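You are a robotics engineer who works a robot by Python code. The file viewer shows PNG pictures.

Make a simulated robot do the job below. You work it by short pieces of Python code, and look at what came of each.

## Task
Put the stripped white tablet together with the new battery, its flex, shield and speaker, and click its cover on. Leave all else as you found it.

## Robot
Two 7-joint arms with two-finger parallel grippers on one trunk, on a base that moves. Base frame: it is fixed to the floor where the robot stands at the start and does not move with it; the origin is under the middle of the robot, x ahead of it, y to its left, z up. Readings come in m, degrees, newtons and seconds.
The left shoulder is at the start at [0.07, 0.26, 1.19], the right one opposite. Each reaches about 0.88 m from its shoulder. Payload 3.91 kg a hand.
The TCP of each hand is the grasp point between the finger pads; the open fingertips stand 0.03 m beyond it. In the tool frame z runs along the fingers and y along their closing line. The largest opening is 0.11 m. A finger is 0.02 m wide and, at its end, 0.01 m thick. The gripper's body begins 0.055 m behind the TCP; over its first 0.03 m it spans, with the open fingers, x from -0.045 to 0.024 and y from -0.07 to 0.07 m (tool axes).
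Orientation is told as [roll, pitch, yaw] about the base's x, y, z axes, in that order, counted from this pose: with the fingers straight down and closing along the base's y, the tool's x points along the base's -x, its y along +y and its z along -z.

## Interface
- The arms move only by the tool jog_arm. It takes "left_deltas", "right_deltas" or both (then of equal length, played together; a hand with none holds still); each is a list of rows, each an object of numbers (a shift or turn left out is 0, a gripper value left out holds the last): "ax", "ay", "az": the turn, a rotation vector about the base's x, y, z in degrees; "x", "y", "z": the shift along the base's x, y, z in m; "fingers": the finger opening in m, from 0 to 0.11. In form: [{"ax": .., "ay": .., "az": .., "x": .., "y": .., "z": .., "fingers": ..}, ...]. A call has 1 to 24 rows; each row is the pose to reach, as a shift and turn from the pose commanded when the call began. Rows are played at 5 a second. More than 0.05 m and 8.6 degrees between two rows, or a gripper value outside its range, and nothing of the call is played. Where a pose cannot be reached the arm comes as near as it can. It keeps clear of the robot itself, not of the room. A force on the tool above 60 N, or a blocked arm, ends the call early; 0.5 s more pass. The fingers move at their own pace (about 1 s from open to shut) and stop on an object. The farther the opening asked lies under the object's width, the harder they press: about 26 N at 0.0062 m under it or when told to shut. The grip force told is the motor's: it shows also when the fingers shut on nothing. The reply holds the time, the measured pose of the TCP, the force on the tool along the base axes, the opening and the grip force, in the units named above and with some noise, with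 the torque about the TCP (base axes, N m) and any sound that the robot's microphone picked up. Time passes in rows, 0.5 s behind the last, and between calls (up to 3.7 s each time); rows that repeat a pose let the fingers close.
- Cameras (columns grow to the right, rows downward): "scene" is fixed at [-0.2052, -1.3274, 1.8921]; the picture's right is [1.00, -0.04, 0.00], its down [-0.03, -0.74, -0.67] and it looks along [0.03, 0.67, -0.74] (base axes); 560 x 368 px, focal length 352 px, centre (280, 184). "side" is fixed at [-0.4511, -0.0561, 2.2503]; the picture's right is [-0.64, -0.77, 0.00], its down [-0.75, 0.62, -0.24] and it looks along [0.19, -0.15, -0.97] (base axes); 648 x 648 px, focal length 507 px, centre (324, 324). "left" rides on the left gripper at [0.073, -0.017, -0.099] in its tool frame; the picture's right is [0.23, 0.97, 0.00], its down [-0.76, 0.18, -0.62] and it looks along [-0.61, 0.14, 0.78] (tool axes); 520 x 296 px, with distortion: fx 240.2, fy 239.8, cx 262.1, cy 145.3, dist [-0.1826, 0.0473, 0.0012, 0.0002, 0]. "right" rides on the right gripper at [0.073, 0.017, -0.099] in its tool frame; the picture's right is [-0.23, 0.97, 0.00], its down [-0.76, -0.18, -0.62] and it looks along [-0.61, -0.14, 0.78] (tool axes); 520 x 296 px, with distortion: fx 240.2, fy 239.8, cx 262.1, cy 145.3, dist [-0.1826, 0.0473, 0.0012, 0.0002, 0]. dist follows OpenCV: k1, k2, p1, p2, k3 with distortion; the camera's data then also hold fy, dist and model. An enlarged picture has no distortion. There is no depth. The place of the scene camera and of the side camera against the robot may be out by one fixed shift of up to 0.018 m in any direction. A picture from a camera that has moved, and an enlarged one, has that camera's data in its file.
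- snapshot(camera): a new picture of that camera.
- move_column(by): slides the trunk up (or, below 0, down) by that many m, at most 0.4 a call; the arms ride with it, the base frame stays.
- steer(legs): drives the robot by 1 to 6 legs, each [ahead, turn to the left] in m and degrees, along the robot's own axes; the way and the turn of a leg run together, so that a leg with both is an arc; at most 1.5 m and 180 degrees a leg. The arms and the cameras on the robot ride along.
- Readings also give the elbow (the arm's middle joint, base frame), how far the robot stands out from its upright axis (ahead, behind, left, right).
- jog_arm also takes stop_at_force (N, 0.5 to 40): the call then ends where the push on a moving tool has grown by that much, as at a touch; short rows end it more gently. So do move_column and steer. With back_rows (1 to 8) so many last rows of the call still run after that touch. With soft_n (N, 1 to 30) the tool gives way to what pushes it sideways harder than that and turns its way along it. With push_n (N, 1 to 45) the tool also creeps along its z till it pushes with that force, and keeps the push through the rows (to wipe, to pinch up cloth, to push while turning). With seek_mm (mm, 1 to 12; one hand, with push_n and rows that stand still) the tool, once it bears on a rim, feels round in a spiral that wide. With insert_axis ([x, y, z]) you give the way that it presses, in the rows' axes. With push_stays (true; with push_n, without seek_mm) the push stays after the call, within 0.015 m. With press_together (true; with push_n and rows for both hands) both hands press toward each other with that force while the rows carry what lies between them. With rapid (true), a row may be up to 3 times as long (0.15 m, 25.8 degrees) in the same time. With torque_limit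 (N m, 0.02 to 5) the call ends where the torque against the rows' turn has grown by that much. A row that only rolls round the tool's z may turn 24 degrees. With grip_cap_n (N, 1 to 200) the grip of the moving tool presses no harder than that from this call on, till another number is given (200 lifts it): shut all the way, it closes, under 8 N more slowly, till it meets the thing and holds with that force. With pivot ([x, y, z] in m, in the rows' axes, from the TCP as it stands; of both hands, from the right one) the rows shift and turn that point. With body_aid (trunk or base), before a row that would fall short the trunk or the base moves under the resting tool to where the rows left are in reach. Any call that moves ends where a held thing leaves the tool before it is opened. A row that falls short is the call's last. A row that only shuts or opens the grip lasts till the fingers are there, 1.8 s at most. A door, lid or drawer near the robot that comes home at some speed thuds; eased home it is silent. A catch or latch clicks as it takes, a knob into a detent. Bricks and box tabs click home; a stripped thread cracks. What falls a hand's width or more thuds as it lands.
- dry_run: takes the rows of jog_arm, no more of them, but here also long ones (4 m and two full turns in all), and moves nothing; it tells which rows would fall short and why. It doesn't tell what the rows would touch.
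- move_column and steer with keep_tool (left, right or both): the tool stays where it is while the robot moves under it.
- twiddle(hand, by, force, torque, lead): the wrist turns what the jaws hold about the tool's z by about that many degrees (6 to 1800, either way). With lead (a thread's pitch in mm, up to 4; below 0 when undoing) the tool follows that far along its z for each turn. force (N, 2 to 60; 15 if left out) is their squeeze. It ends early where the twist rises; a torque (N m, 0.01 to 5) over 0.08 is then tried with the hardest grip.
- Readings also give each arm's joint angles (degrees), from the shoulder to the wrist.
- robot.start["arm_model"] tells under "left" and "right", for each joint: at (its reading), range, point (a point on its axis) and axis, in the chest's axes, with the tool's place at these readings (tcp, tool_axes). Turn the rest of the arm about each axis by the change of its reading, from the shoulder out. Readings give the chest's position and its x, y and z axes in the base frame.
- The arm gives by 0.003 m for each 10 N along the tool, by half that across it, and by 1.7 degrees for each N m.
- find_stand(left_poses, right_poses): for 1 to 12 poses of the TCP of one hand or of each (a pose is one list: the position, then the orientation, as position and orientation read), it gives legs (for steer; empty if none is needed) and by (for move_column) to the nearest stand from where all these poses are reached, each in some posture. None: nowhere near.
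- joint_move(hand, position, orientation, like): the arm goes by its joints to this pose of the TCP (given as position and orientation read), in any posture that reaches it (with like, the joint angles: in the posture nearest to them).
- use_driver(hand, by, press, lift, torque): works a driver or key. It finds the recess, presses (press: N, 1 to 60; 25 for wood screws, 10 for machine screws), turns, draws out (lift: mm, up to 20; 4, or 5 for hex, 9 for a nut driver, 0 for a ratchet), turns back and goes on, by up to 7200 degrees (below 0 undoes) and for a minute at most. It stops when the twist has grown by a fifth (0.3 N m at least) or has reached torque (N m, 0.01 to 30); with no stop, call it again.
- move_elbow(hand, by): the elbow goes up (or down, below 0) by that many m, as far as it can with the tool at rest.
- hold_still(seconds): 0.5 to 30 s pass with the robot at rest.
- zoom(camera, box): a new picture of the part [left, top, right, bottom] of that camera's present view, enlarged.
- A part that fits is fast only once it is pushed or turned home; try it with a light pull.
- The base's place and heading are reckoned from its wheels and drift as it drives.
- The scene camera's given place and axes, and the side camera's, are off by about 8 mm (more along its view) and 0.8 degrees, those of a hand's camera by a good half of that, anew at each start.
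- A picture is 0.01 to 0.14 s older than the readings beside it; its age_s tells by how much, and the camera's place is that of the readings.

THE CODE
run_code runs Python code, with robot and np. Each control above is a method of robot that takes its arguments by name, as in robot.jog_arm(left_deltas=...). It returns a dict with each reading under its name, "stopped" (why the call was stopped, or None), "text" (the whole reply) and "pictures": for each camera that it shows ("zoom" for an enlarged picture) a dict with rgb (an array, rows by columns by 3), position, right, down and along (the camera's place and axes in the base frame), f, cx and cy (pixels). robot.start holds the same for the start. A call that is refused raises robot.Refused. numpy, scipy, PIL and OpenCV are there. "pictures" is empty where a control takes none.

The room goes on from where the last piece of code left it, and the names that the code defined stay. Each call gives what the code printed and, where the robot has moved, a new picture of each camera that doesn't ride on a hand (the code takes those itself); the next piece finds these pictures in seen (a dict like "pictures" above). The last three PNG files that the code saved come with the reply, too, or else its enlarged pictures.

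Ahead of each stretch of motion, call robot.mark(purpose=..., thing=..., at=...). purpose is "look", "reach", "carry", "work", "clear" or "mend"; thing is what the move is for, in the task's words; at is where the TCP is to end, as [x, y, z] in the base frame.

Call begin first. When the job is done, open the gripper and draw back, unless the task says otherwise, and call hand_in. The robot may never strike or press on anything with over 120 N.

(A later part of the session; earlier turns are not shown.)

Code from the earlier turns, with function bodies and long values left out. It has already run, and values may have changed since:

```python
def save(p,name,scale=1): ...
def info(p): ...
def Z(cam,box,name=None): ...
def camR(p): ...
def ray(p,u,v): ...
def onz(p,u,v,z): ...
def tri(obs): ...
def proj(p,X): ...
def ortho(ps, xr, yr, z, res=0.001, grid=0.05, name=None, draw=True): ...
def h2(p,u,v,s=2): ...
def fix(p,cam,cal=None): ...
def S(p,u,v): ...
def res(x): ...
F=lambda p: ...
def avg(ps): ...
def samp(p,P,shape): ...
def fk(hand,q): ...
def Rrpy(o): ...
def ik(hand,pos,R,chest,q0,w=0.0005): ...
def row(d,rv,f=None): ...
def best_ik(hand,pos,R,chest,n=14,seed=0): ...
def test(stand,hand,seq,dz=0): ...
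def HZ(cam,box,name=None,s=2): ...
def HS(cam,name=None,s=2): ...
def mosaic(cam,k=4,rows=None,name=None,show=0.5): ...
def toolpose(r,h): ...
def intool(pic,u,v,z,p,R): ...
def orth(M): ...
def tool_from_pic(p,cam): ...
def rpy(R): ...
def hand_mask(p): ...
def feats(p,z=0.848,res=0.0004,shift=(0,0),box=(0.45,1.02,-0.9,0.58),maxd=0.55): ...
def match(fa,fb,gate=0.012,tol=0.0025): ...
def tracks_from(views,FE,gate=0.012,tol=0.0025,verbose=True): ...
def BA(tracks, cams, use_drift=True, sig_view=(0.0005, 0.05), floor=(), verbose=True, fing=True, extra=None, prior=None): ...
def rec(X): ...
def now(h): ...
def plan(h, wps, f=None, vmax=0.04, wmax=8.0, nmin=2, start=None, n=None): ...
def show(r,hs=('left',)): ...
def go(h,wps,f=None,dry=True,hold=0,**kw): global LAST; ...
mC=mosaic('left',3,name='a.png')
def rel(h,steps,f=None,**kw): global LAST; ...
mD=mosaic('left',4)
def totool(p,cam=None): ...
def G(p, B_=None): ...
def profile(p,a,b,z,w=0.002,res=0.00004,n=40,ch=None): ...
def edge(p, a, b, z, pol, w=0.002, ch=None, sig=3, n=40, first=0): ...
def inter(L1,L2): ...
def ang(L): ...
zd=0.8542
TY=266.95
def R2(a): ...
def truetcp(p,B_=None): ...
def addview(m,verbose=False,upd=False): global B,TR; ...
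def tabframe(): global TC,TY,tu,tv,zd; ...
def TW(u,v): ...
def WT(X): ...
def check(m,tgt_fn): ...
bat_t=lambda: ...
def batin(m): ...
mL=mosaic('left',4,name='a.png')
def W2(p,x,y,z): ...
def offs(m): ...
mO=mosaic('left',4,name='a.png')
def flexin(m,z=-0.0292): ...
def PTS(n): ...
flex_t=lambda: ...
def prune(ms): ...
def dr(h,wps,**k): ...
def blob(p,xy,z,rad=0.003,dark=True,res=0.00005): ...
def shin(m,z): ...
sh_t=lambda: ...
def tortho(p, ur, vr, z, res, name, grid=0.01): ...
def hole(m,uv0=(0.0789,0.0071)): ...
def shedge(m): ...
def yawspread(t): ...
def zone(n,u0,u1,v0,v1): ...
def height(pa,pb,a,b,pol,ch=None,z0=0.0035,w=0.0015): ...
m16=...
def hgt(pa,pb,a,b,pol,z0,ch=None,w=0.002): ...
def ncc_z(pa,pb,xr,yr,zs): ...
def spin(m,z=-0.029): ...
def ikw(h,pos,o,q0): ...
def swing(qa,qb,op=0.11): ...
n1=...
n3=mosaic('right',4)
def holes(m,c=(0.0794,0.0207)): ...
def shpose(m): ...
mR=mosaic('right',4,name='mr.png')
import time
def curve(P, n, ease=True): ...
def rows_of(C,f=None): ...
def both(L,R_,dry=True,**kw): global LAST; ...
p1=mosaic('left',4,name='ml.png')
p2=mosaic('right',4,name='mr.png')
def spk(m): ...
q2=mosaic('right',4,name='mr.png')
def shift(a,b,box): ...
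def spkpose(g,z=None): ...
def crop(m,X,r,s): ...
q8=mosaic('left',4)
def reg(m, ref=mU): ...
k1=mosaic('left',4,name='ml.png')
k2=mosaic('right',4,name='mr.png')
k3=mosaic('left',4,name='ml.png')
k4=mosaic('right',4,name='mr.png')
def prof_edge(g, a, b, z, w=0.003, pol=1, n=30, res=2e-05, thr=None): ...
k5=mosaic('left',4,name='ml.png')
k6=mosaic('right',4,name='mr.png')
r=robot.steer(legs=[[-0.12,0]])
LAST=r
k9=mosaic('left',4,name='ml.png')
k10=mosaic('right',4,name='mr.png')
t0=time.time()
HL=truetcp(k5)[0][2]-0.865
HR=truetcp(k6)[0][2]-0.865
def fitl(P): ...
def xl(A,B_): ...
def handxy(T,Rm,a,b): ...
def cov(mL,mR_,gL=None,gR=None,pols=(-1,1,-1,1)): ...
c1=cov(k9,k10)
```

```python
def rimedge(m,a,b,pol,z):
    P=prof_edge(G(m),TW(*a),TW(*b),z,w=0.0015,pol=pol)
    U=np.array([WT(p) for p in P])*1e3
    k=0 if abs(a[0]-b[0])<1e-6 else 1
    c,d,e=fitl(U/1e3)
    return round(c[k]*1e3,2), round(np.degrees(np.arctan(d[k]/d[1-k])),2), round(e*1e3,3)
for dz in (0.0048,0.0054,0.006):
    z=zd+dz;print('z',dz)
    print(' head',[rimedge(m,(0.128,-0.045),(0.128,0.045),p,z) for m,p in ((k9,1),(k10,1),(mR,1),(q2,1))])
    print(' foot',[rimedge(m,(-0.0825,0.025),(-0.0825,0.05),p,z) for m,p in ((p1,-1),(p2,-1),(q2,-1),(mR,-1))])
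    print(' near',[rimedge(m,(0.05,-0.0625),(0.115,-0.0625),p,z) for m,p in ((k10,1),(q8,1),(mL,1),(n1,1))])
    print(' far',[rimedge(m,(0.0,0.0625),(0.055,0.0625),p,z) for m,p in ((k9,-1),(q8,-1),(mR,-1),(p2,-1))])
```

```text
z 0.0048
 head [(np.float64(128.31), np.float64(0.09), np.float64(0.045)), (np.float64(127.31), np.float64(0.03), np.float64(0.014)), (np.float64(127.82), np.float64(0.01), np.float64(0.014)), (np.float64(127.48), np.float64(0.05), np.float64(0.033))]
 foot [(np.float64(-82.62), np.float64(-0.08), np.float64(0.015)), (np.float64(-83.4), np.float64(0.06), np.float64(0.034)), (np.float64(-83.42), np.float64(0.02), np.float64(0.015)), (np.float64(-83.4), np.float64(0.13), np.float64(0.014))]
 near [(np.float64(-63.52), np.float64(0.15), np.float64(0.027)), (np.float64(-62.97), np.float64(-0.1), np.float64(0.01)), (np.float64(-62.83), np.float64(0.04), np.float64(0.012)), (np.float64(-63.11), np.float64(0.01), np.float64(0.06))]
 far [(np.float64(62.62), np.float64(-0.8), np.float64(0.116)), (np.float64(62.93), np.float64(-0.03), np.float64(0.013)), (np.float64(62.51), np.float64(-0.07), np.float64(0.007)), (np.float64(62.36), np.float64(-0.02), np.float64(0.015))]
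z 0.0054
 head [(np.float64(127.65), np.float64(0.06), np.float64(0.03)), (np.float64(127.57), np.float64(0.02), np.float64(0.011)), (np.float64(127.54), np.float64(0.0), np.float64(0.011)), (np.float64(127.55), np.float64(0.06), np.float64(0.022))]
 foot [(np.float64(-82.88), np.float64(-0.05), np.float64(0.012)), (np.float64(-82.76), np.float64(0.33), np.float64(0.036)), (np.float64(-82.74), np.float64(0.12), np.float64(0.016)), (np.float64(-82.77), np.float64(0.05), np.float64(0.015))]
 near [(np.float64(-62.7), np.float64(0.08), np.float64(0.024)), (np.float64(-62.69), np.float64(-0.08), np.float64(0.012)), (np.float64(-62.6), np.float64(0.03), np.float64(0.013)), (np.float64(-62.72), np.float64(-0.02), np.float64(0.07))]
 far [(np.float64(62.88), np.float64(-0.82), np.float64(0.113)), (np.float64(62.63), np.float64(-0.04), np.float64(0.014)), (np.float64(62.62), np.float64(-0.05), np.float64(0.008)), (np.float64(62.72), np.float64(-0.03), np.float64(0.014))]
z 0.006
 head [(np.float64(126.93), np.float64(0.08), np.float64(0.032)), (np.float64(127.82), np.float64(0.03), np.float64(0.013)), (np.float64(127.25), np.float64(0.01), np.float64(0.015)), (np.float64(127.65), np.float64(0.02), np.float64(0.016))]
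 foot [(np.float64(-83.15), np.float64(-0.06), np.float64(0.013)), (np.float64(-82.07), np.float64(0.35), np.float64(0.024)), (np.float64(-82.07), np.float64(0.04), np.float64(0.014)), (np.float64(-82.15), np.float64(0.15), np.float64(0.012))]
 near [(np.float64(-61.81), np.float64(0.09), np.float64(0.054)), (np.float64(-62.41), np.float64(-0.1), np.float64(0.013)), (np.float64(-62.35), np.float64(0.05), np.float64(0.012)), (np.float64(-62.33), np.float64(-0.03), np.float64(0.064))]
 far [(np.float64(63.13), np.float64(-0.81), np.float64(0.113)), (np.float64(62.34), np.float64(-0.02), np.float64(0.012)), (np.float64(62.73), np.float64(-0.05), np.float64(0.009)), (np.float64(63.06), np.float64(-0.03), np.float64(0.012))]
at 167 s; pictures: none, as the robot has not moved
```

```python
def centre_from(apex,yaw):
    a=np.radians(TY+yaw);uh=np.array([np.cos(a),np.sin(a)]);vh=np.array([-uh[1],uh[0]])
    return apex-0.10517*uh+0.06265*vh
cc=centre_from(c1['apex'],2.45); ct=TW(0.02238,0.0)
TR_=truetcp(k10)[0]
piv=[float(cc[0]-TR_[0]),float(cc[1]-TR_[1]),-0.0245]
D=(ct-cc)*1e3; print(D,piv)
C=curve([[0,0,0,0],[D[0]*0.55,D[1]*0.55,-6,-1.4],[D[0]*0.9,D[1]*0.9,-16,-2.25],[D[0],D[1],-25.5,-2.45]],13)
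C=np.vstack([C,C[-1:]])
try: d=robot.dry_run(left_deltas=rows_of(C),right_deltas=rows_of(C),pivot=piv)['text']
except Exception as e:
    print(repr(e)); d=robot.dry_run(left_deltas=rows_of(C),right_deltas=rows_of(C))['text']
print(d); assert 'every row' in d
r=robot.jog_arm(left_deltas=rows_of(C),right_deltas=rows_of(C),push_n=10,press_together=True,pivot=piv); LAST=r
show(r,('left','right'))
k11=mosaic('left',4,name='ml.png'); k12=mosaic('right',4,name='mr.png')
```

```text
[-152.2356  124.4558] [0.06280453837071442, 0.10024457516275004, -0.0245]
every row is in reach
t 170.4 stopped None
left cam-tcp [ 0.5651 -0.2434  0.8965] [  0.01   0.92 -93.36] F [3.5, 8.8, 0.8] T [0.26, -0.08, 0.29] open 0.0804 grip 1.4 q [100.2, 17.7, -113.5, 113.4, -68.3, 1.0, 89.2]
right cam-tcp [ 0.4933 -0.4574  0.8946] [   0.5    -0.64 -138.82] F [-3.7, -8.2, 0.3] T [-0.21, 0.09, -0.15] open 0.0288 grip 1.6 q [103.9, 5.1, -116.9, 123.8, -61.7, -1.5, -15.1]
["left joints allow a turn about the tool's z of: [260.0, -80.0]", "right joints allow a turn about the tool's z of: [190.0, -150.0]", 'chest position: [0.1126, -0.3901, 1.1975]']
at 170 s; pictures: scene, side, ml.png, mr.png
```

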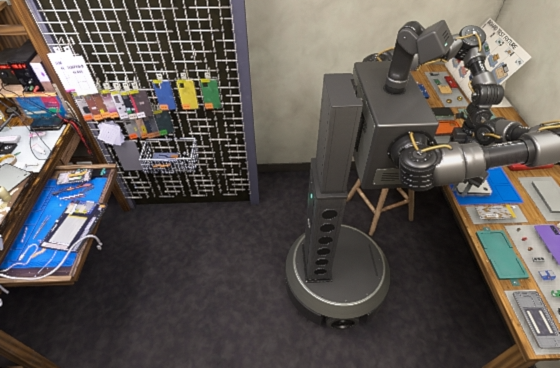

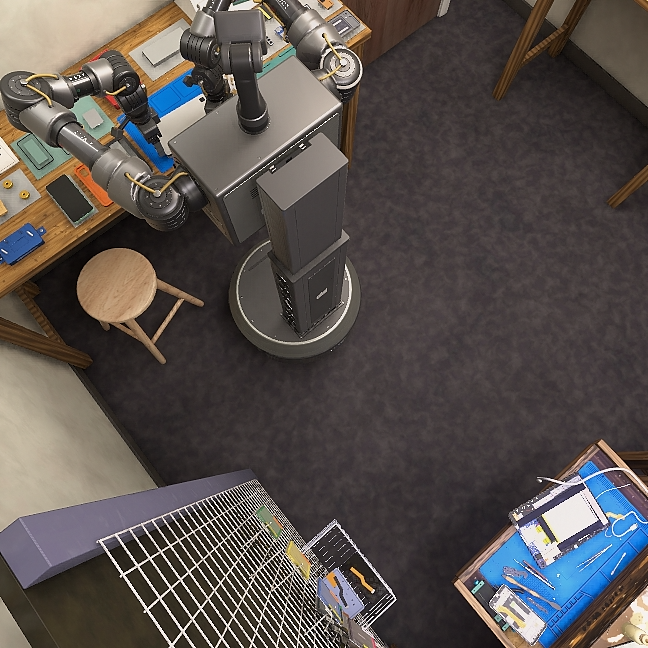

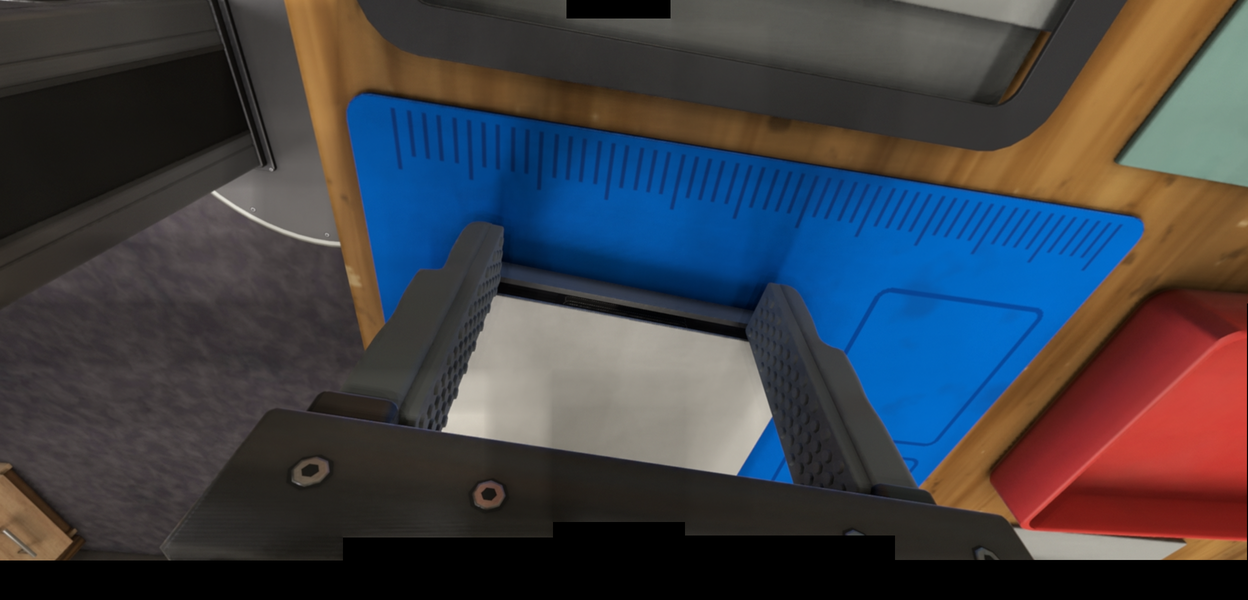

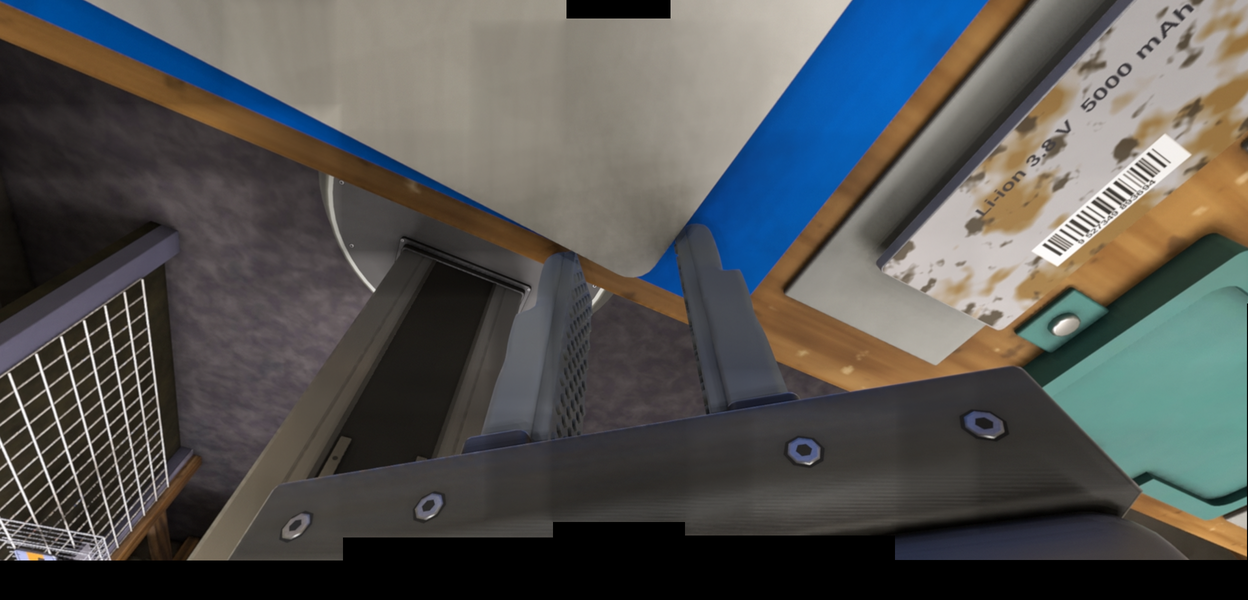

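```python
t0=time.time()
prune([k5,k6,mC,mD,mO,m16,n3])
for m in (k11,k12):
    try: addview(m)
    except Exception as e: print(repr(e))
tabframe()
print(time.time()-t0,[offs(m) for m in (k9,k10,k11,k12)])
c2=cov(k11,k12)
def faredge(m):
    T,Rm=truetcp(m);z=T[2]-HL
    P=prof_edge(G(m),TW(-0.045,0.0627),TW(-0.015,0.0627),z,w=0.004,pol=-1)
    U=np.array([WT(p) for p in P])*1e3; print('far edge v',np.round(np.median(U[:,1]),2),np.round(U[::6,1],2))
faredge(k11)
print('rim head',rimedge(k10,(0.128,-0.045),(0.128,0.045),1,zd+0.0054),'near',rimedge(k10,(0.05,-0.0625),(0.115,-0.0625),1,zd+0.0054))
tortho(G(k11),(-0.10,-0.01),(-0.07,0.08),zd+0.0054,0.00013,'foot.png')
```

```text
adjusted tcp [ 0.5652 -0.2456  0.8948] [  0.09   0.84 -93.44] n 119
adjusted tcp [ 0.4922 -0.4577  0.8941] [   0.47   -0.52 -138.92] n 190
tablet [ 0.5616 -0.3388] 266.82 0.8531
52.136696338653564 [array([0.0011, 0.0007, 0.0014]), array([-0.0001,  0.0013,  0.0003]), array([-0.0001,  0.0022,  0.002 ]), array([0.0012, 0.0003, 0.0004])]
foot edge: at hand centre u,v [-83.6   -0.55] yaw vs tablet -0.17 rms 0.409 top over deck 16.5
apex u,v [126.98 -63.99] yaw near -0.24 head -0.09 rms 0.012 0.009 top over deck 16.6 apex in hand [3.97 2.23]
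far edge v 61.87 [61.88 61.88 61.88 61.84 61.86]
rim head (np.float64(127.51), np.float64(0.02), np.float64(0.013)) near (np.float64(-62.65), np.float64(0.06), np.float64(0.027))
at 170 s; pictures: foot.png
```

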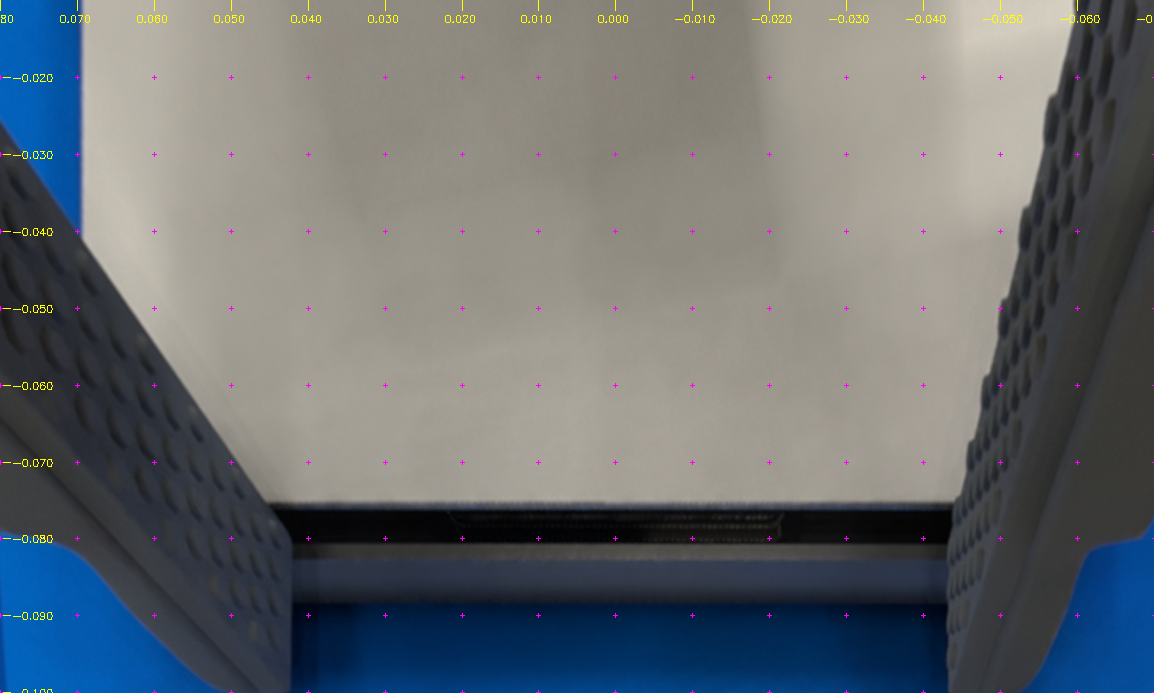

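```python
C=np.array([[0.6,-0.4,-1,0.1],[1.1,-0.7,-2.5,0.2],[1.1,-0.7,-4.2,0.2],[1.1,-0.7,-5.8,0.2],[1.1,-0.7,-6.5,0.2]])
piv=[0.068,0.098,-0.0245]
r=robot.jog_arm(left_deltas=rows_of(C),right_deltas=rows_of(C),push_n=10,press_together=True,pivot=piv); LAST=r
show(r,('left','right'))
k13=mosaic('left',4,name='ml.png'); k14=mosaic('right',4)
for m in (k13,k14):
    try: addview(m)
    except Exception as e: print(repr(e))
tabframe()
c3_=cov(k13,k14); faredge(k13)
tortho(G(k13),(-0.10,-0.01),(-0.07,0.08),zd+0.0054,0.00013,'foot.png')
```

```text
t 171.6 stopped None
left cam-tcp [ 0.5657 -0.2456  0.8909] [  0.11   0.76 -93.3 ] F [3.4, 10.1, 3.8] T [0.22, -0.05, 0.3] open 0.0803 grip 1.8 q [99.6, 17.4, -113.8, 112.7, -68.2, 0.5, 88.9]
right cam-tcp [ 0.4942 -0.4582  0.8896] [   0.54   -0.49 -139.02] F [-2.7, -9.6, 1.8] T [-0.2, 0.05, -0.14] open 0.0288 grip 2.4 q [103.2, 5.2, -117.3, 123.3, -61.7, -2.2, -15.6]
["left joints allow a turn about the tool's z of: [260.0, -80.0]", "right joints allow a turn about the tool's z of: [190.0, -150.0]", 'chest position: [0.1122, -0.3903, 1.1976]']
adjusted tcp [ 0.5661 -0.2464  0.8897] [  0.13   0.83 -93.37] n 164
adjusted tcp [ 0.4934 -0.4587  0.8889] [   0.44   -0.38 -139.01] n 347
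tablet [ 0.5616 -0.3387] 266.83 0.8529
foot edge: at hand centre u,v [-82.67   0.43] yaw vs tablet -0.24 rms 0.415 top over deck 11.7
apex u,v [127.88 -62.78] yaw near -0.14 head -0.04 rms 0.012 0.011 top over deck 11.6 apex in hand [3.98 2.2 ]
far edge v 63.02 [63.   63.04 63.02 63.04 63.04]
at 172 s; pictures: scene, side, ml.png, foot.png
```

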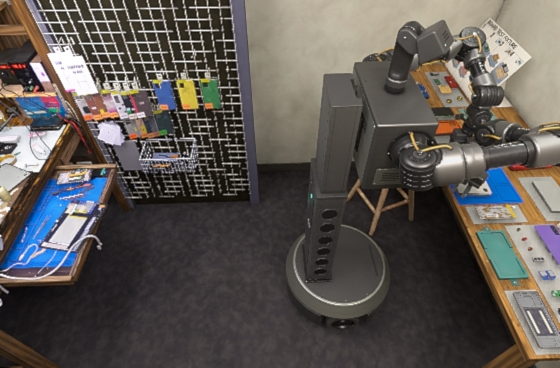

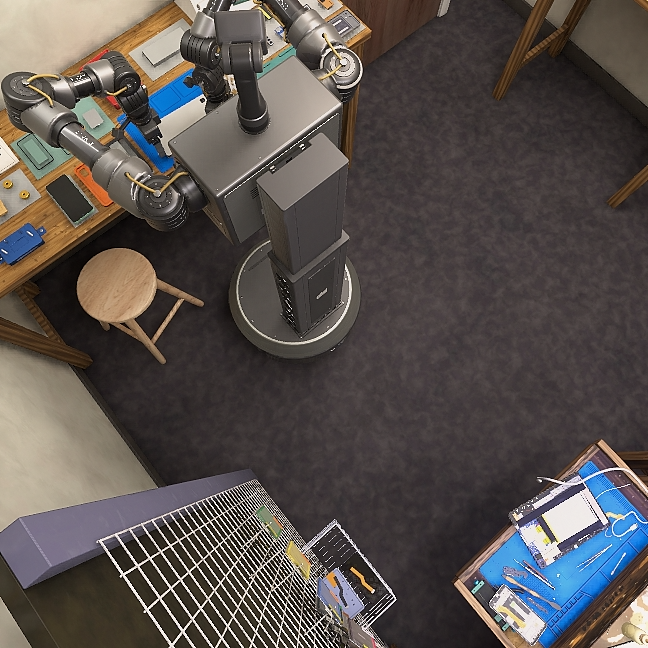

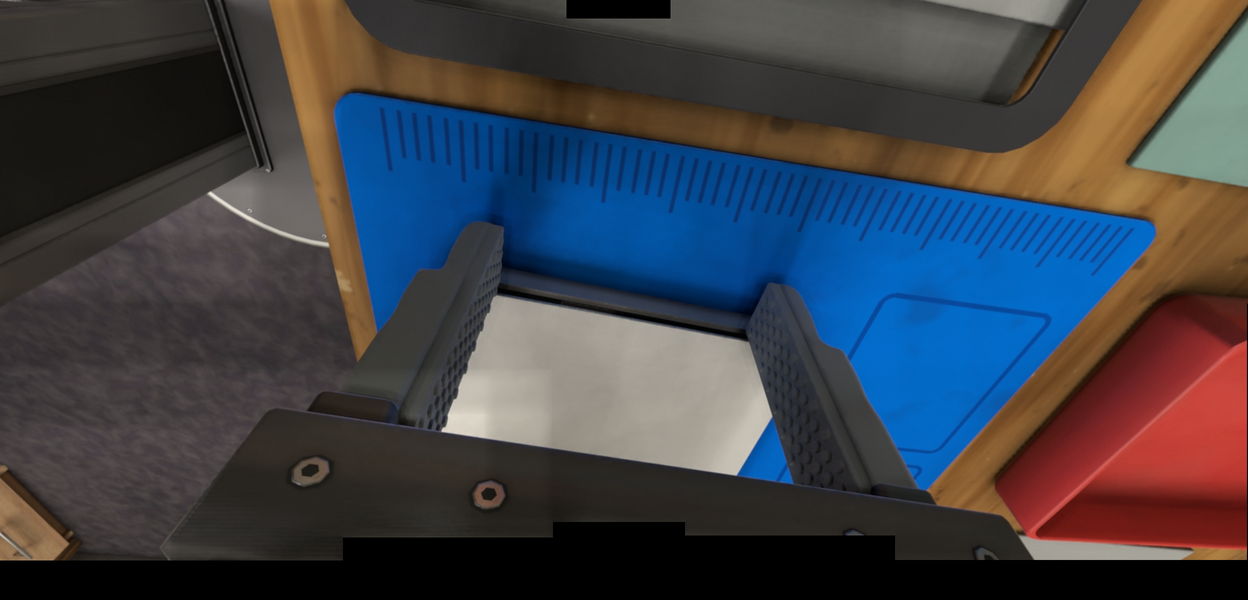

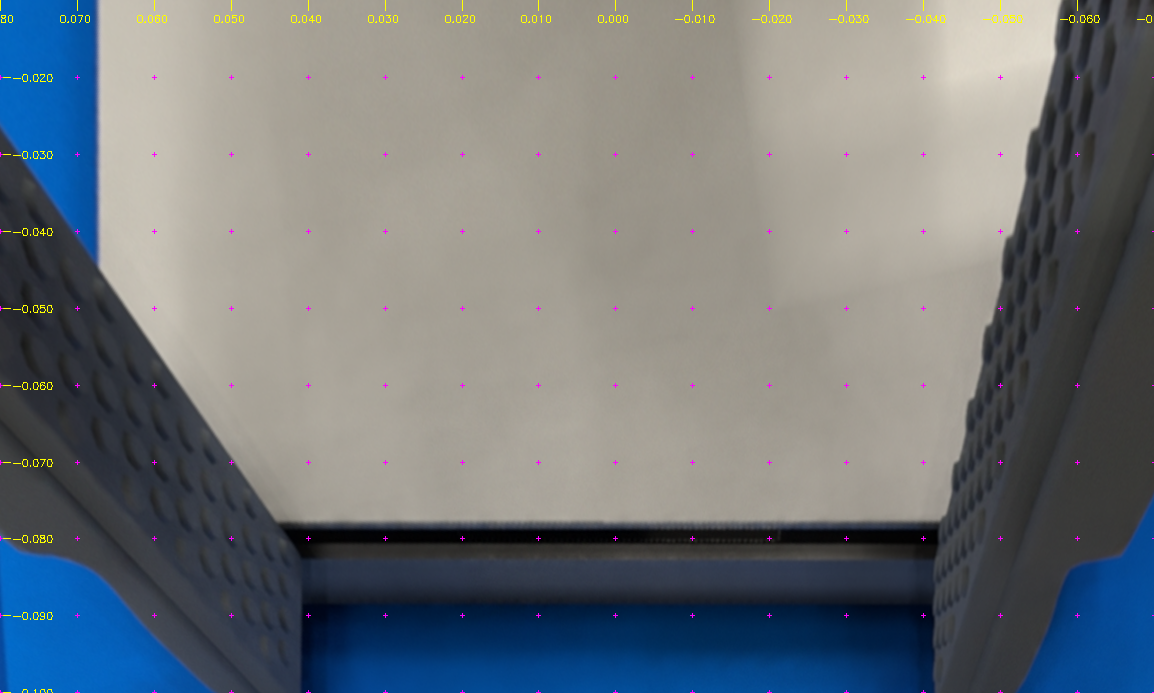

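```python
robot.mark(purpose='carry',thing='cover',at=[0.567,-0.242,0.889])
s=np.array([0.6,1.2,1.8,2.4,3.0,3.6,4.3,5.0])
CL=np.array([[0.25*x,0.97*x,-0.1*x,0] for x in s]); CR=np.array([[-0.5*x,-0.9*x,-0.1*x,0] for x in s])
r=robot.jog_arm(left_deltas=rows_of(CL),right_deltas=rows_of(CR)); LAST=r
show(r,('left','right'))
k15=mosaic('left',4,name='ml.png'); k16=mosaic('right',4,name='mr.png')
```

```text
t 173.6 stopped None
left cam-tcp [ 0.5642 -0.2431  0.8896] [ -0.15   0.14 -93.78] F [0.3, -1.0, -0.2] T [0.04, -0.02, 0.05] open 0.08 grip 0.1 q [99.3, 18.2, -113.8, 113.0, -67.7, 0.4, 88.0]
right cam-tcp [ 0.4935 -0.4585  0.8889] [   0.11    0.03 -138.6 ] F [-0.1, 1.8, 0.5] T [-0.02, 0.01, 0.0] open 0.0281 grip 0.1 q [103.1, 5.7, -117.3, 123.9, -61.4, -3.0, -15.9]
["left joints allow a turn about the tool's z of: [260.0, -80.0]", "right joints allow a turn about the tool's z of: [190.0, -150.0]", 'chest position: [0.1129, -0.3904, 1.1974]']
at 174 s; pictures: scene, side, ml.png, mr.png
```

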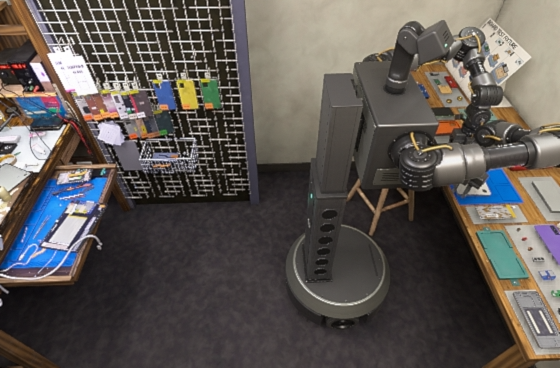

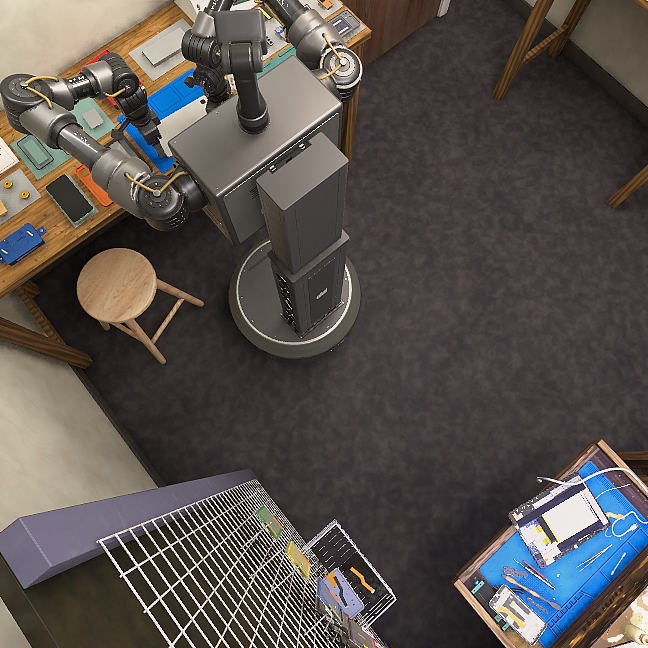

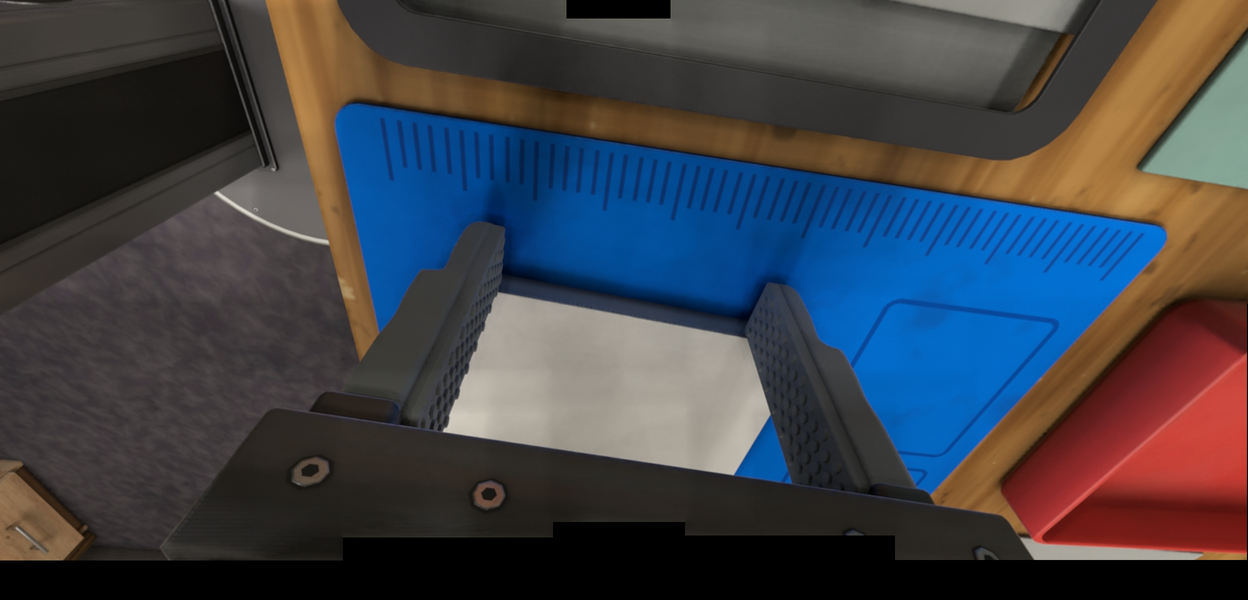

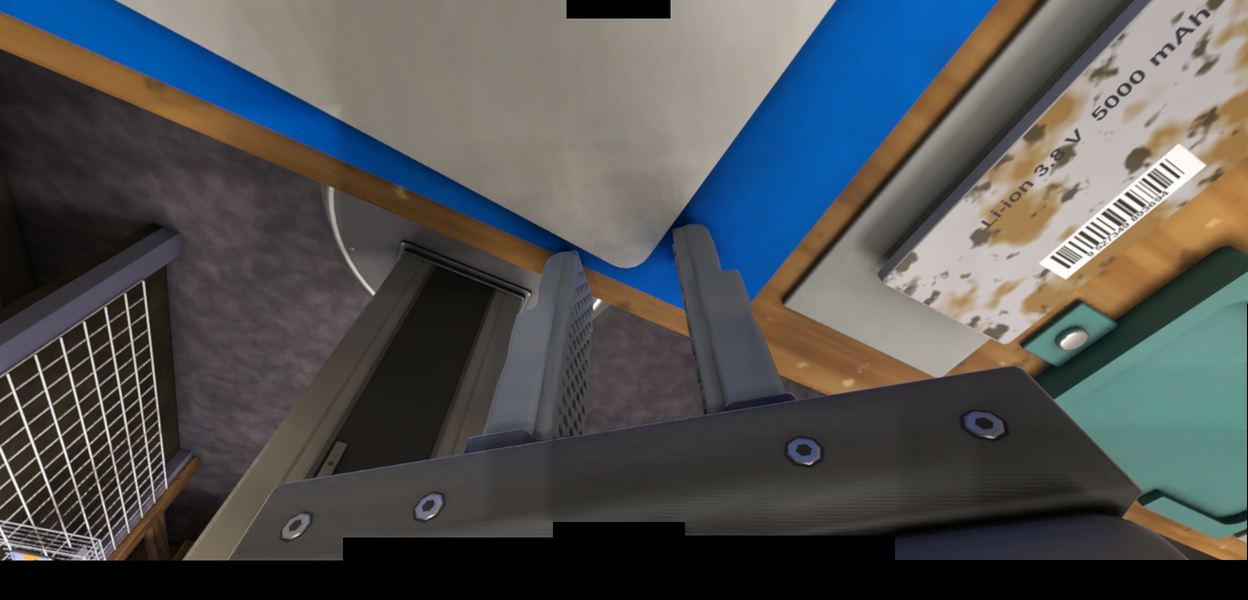

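```python
prune([k11,k12])
for m in (k15,k16):
    try: addview(m)
    except Exception as e: print(repr(e))
tabframe()
for dz in (0.0060,0.0066,0.0072):
    z=zd+dz
    print(dz,'foot',rimedge(k15,(-0.0828,-0.035),(-0.0828,0.035),-1,z),'far',rimedge(k15,(-0.045,0.0627),(-0.015,0.0627),-1,z),'head',rimedge(k16,(0.1275,-0.035),(0.1275,0.01),1,z),'near',rimedge(k16,(0.02,-0.0627),(0.10,-0.0627),1,z))
z1_=HZ('left',[215,125,305,175],'z1.png')
print(truetcp(k15)[0],truetcp(k16)[0],zd)
```

```text
adjusted tcp [ 0.5654 -0.2445  0.8877] [ -0.13   0.11 -93.88] n 164
adjusted tcp [ 0.4932 -0.4598  0.8886] [  -0.01    0.16 -138.75] n 370
tablet [ 0.5616 -0.3387] 266.83 0.853
0.006 foot (np.float64(-82.24), np.float64(0.2), np.float64(0.02)) far (np.float64(63.14), np.float64(-0.27), np.float64(0.011)) head (np.float64(127.35), np.float64(0.33), np.float64(0.009)) near (np.float64(-63.12), np.float64(-0.31), np.float64(0.01))
0.0066 foot (np.float64(-82.67), np.float64(0.19), np.float64(0.023)) far (np.float64(62.74), np.float64(-0.24), np.float64(0.013)) head (np.float64(127.14), np.float64(0.34), np.float64(0.01)) near (np.float64(-62.83), np.float64(-0.31), np.float64(0.01))
0.0072 foot (np.float64(-83.11), np.float64(0.22), np.float64(0.032)) far (np.float64(62.34), np.float64(-0.22), np.float64(0.014)) head (np.float64(126.93), np.float64(0.33), np.float64(0.01)) near (np.float64(-62.53), np.float64(-0.31), np.float64(0.011))
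[ 0.5654 -0.2446  0.8877] [ 0.4932 -0.4598  0.8886] 0.8530373819304177
at 174 s; pictures: z1.png
```

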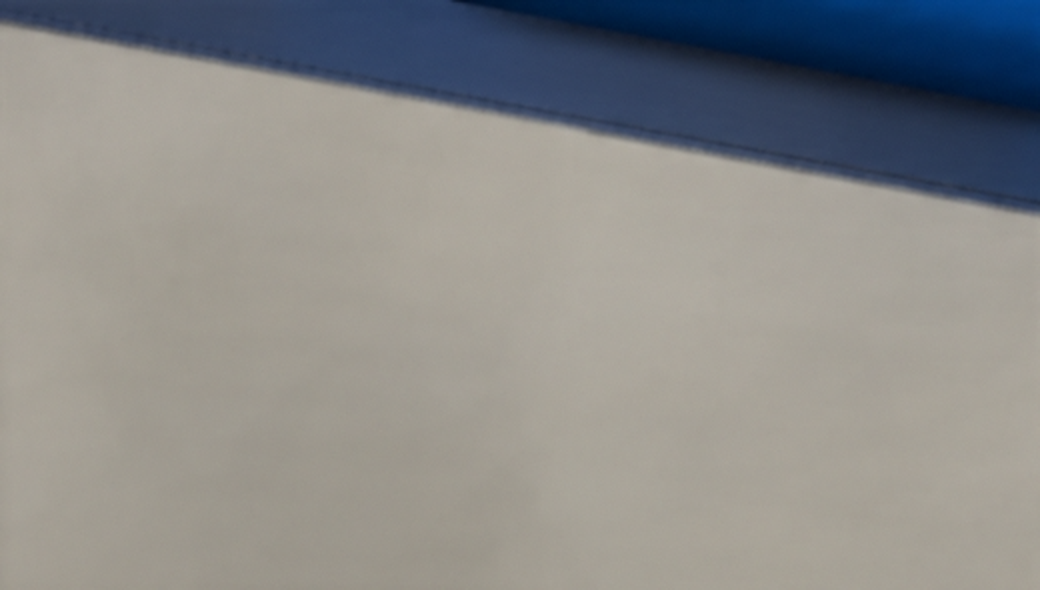

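```python
robot.mark(purpose='work',thing='cover',at=[0.565,-0.267,0.890])
L_=[(0,1.2,3),(0,1.0,8.5),(-0.3,-7,11),(-0.8,-17,10),(-1,-22,7),(-1,-22,4),(-1,-22,2.2),(-1,-22,0.8),(-1,-22,-0.3),(-1,-22,-0.3)]
R_=[(-1,-1.2,2.5),(-1,-1,7.5),(5,5,10),(13,12,9),(17,16,6),(17,16,3),(17,16,1.3),(17,16,-0.1),(17,16,-1.2),(17,16,-1.2)]
RL=rows_of(np.c_[np.array(L_,float),np.zeros(10)]);RR=rows_of(np.c_[np.array(R_,float),np.zeros(10)])
d=robot.dry_run(left_deltas=RL,right_deltas=RR)['text']; print(d); assert 'every row' in d
r=robot.jog_arm(left_deltas=RL,right_deltas=RR); LAST=r
show(r,('left','right'))
k17=mosaic('left',4,name='ml.png'); k18=mosaic('right',4,name='mr.png')
```

```text
every row is in reach
t 175.6 stopped None
left cam-tcp [ 0.5645 -0.268   0.893 ] [  0.05   0.14 -93.73] F [1.3, -0.3, 7.5] T [0.0, -0.02, 0.02] open 0.08 grip 0.2 q [99.0, 15.0, -112.5, 111.3, -68.3, 1.0, 89.8]
right cam-tcp [ 0.5098 -0.4442  0.8919] [   0.15    0.13 -138.58] F [0.6, -0.4, 11.6] T [-0.02, 0.04, 0.03] open 0.0281 grip 0.1 q [103.0, 4.5, -116.7, 119.0, -61.5, -0.6, -18.9]
["left joints allow a turn about the tool's z of: [270.0, -80.0]", "right joints allow a turn about the tool's z of: [190.0, -150.0]", 'chest position: [0.1118, -0.3913, 1.1984]', 'heard: snap']
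at 176 s; pictures: scene, side, ml.png, mr.png
```

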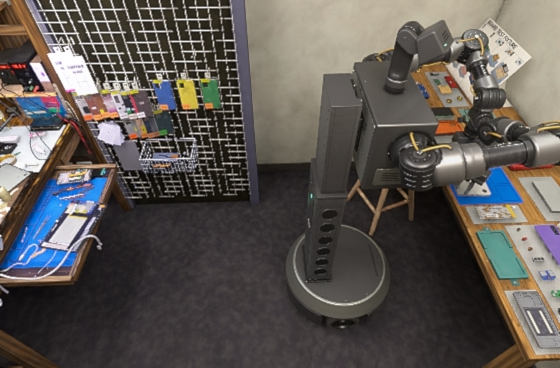

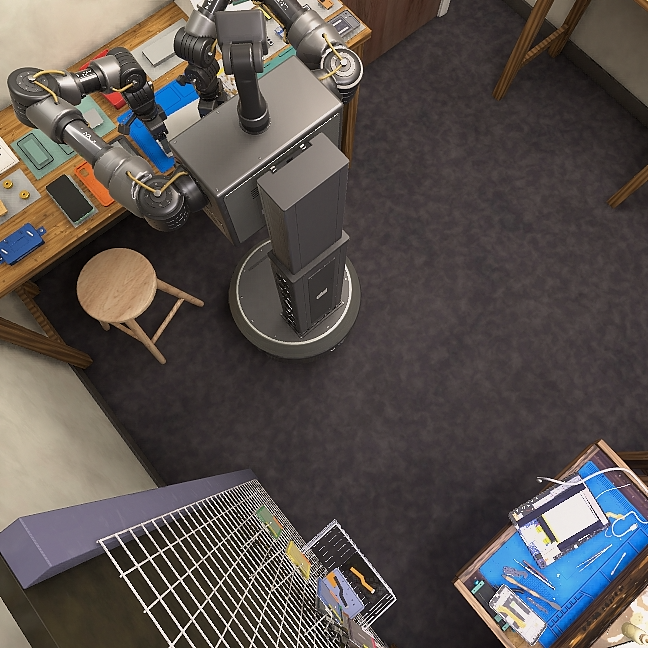

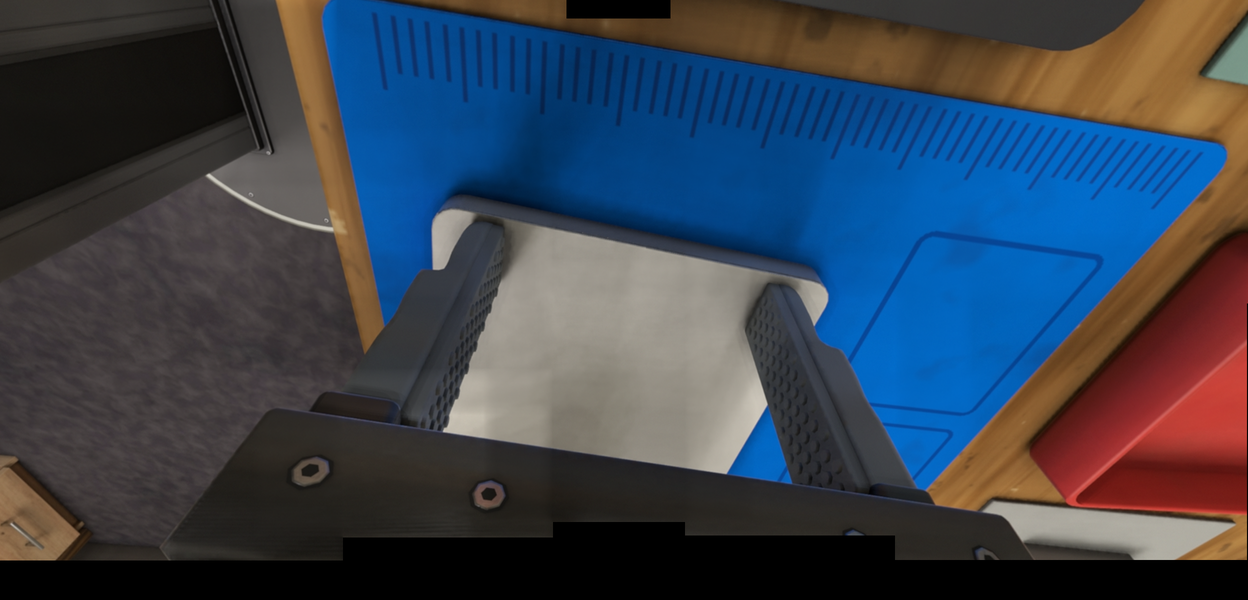

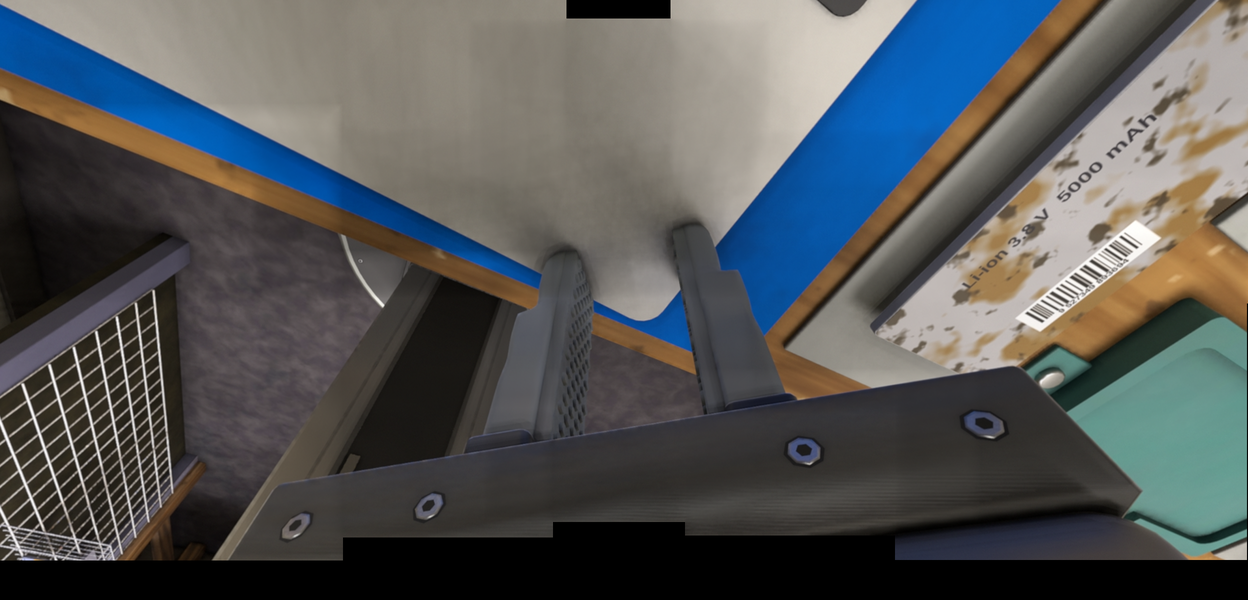

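```python
r=rel('left',[(0,0,-1.3),(0,0,-2.6),(0,0,-3.8),(0,0,-4.8),(0,0,-4.8)])
show(r,('left','right'))
k19=mosaic('left',4); k20=mosaic('right',4)
prune([k13,k14])
for m in (k19,k20):
    try: addview(m)
    except Exception as e: print(repr(e))
tabframe()
for dz in (0.0060,0.0066):
    z=zd+dz
    print(dz,'foot',rimedge(k19,(-0.0828,-0.035),(-0.0828,0.035),-1,z),'far',rimedge(k19,(-0.03,0.0627),(0.005,0.0627),-1,z),'head',rimedge(k20,(0.1275,-0.015),(0.1275,0.03),1,z),'near',rimedge(k20,(0.0,-0.0627),(0.08,-0.0627),1,z))
z1_=HZ('left',[170,75,360,150],'z1.png')
```

```text
t 176.7 stopped None
left cam-tcp [ 0.5645 -0.268   0.8928] [  0.07   0.23 -93.74] F [0.1, 3.4, 19.9] T [0.03, 0.03, -0.01] open 0.08 grip 0.1 q [98.9, 14.9, -112.4, 111.1, -68.4, 1.0, 89.6]
["left joints allow a turn about the tool's z of: [270.0, -80.0]", 'chest position: [0.1109, -0.3906, 1.1991]']
t 176.7 stopped None
left cam-tcp [ 0.5645 -0.268   0.8928] [  0.07   0.23 -93.74] F [0.1, 3.4, 19.9] T [0.03, 0.03, -0.01] open 0.08 grip 0.1 q [98.9, 14.9, -112.4, 111.1, -68.4, 1.0, 89.6]
right cam-tcp [ 0.5097 -0.4443  0.892 ] [   0.26    0.2  -138.6 ] F [2.1, -1.6, 10.1] T [-0.01, 0.03, -0.02] open 0.0281 grip 0.1 q [103.0, 4.5, -116.7, 118.9, -61.5, -0.6, -19.0]
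["left joints allow a turn about the tool's z of: [270.0, -80.0]", 'chest position: [0.1109, -0.3906, 1.1991]']
adjusted tcp [ 0.5648 -0.2682  0.8908] [  0.07   0.22 -93.89] n 137
adjusted tcp [ 0.5096 -0.4445  0.8909] [   0.18    0.37 -138.64] n 287
tablet [ 0.5615 -0.3388] 266.83 0.853
0.006 foot (np.float64(-82.51), np.float64(0.16), np.float64(0.057)) far (np.float64(62.94), np.float64(-0.26), np.float64(0.012)) head (np.float64(127.59), np.float64(0.32), np.float64(0.011)) near (np.float64(-63.18), np.float64(-0.33), np.float64(0.01))
0.0066 foot (np.float64(-82.81), np.float64(0.19), np.float64(0.071)) far (np.float64(62.55), np.float64(-0.25), np.float64(0.013)) head (np.float64(127.31), np.float64(0.31), np.float64(0.01)) near (np.float64(-62.82), np.float64(-0.33), np.float64(0.009))
at 177 s; pictures: scene, side, z1.png
```

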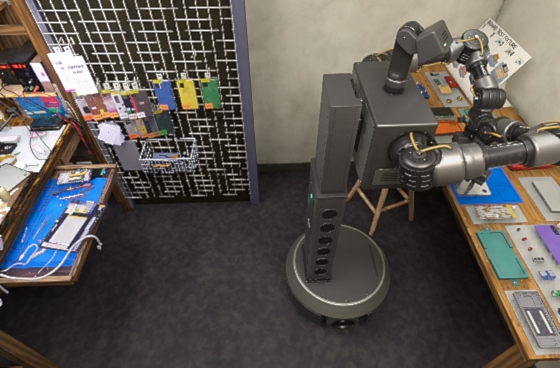

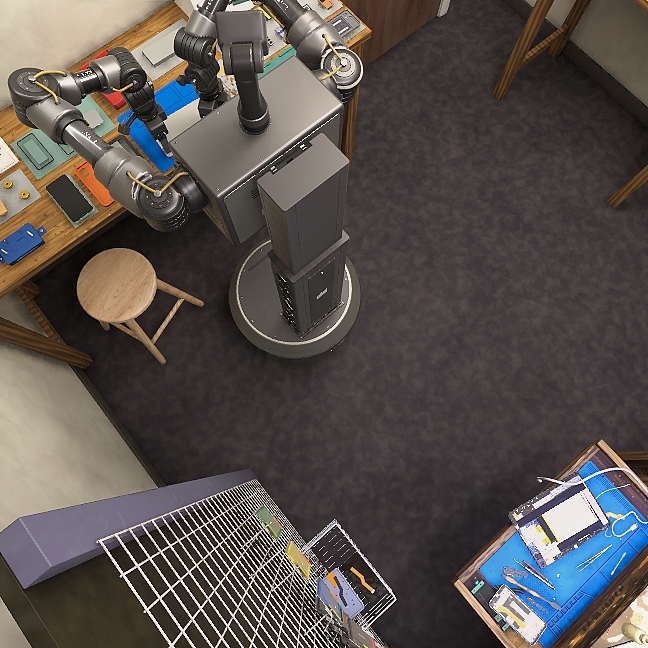

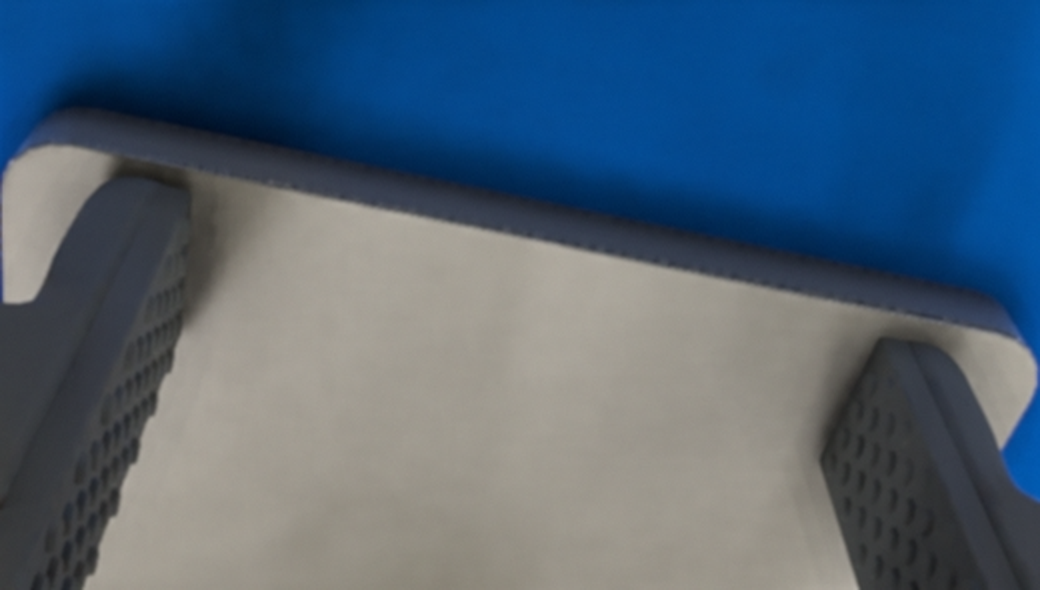

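```python
robot.mark(purpose='clear',thing='cover',at=[0.56,-0.225,1.0])
CL=np.vstack([[[0,0.3,4,0],[0,0.6,11,0]],curve([[0,0.6,11,0],[0,4,45,0],[-5,42,115,0]],6)])
CR=np.vstack([[[0.2,-0.2,3,0],[0.3,-0.3,10,0]],curve([[0.3,-0.3,10,0],[2,-3,44,0],[15,-35,112,0]],6)])
fl=[None,None,None,0.085,0.09,0.09,0.09,0.09]; fr=[None,None,None,0.045,0.065,0.08,0.09,0.09]
RL,RR=rows_of(CL,fl),rows_of(CR,fr)
d=robot.dry_run(left_deltas=RL,right_deltas=RR)['text']; print(d); assert 'every row' in d
r=robot.jog_arm(left_deltas=RL,right_deltas=RR); LAST=r
show(r,('left','right'))
k21=mosaic('left',4,name='ml.png'); k22=mosaic('right',4,name='mr.png')
```

```text
every row is in reach
t 178.8 stopped None
left cam-tcp [ 0.56   -0.2252  0.9999] [ -0.09   0.15 -93.76] F [-0.5, 0.1, 1.0] T [0.01, 0.01, 0.03] open 0.09 grip 0.1 q [114.4, 22.5, -110.7, 119.7, -69.5, 14.3, 90.6]
right cam-tcp [ 0.5235 -0.4782  1.0007] [   0.09    0.26 -138.63] F [0.1, 0.8, -0.1] T [-0.01, 0.0, 0.01] open 0.0897 grip 0.1 q [116.8, 13.4, -110.3, 124.2, -64.2, 13.9, -20.8]
["left joints allow a turn about the tool's z of: [260.0, -80.0]", "right joints allow a turn about the tool's z of: [190.0, -150.0]", 'chest position: [0.112, -0.3894, 1.1979]']
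at 179 s; pictures: scene, side, ml.png, mr.png
```

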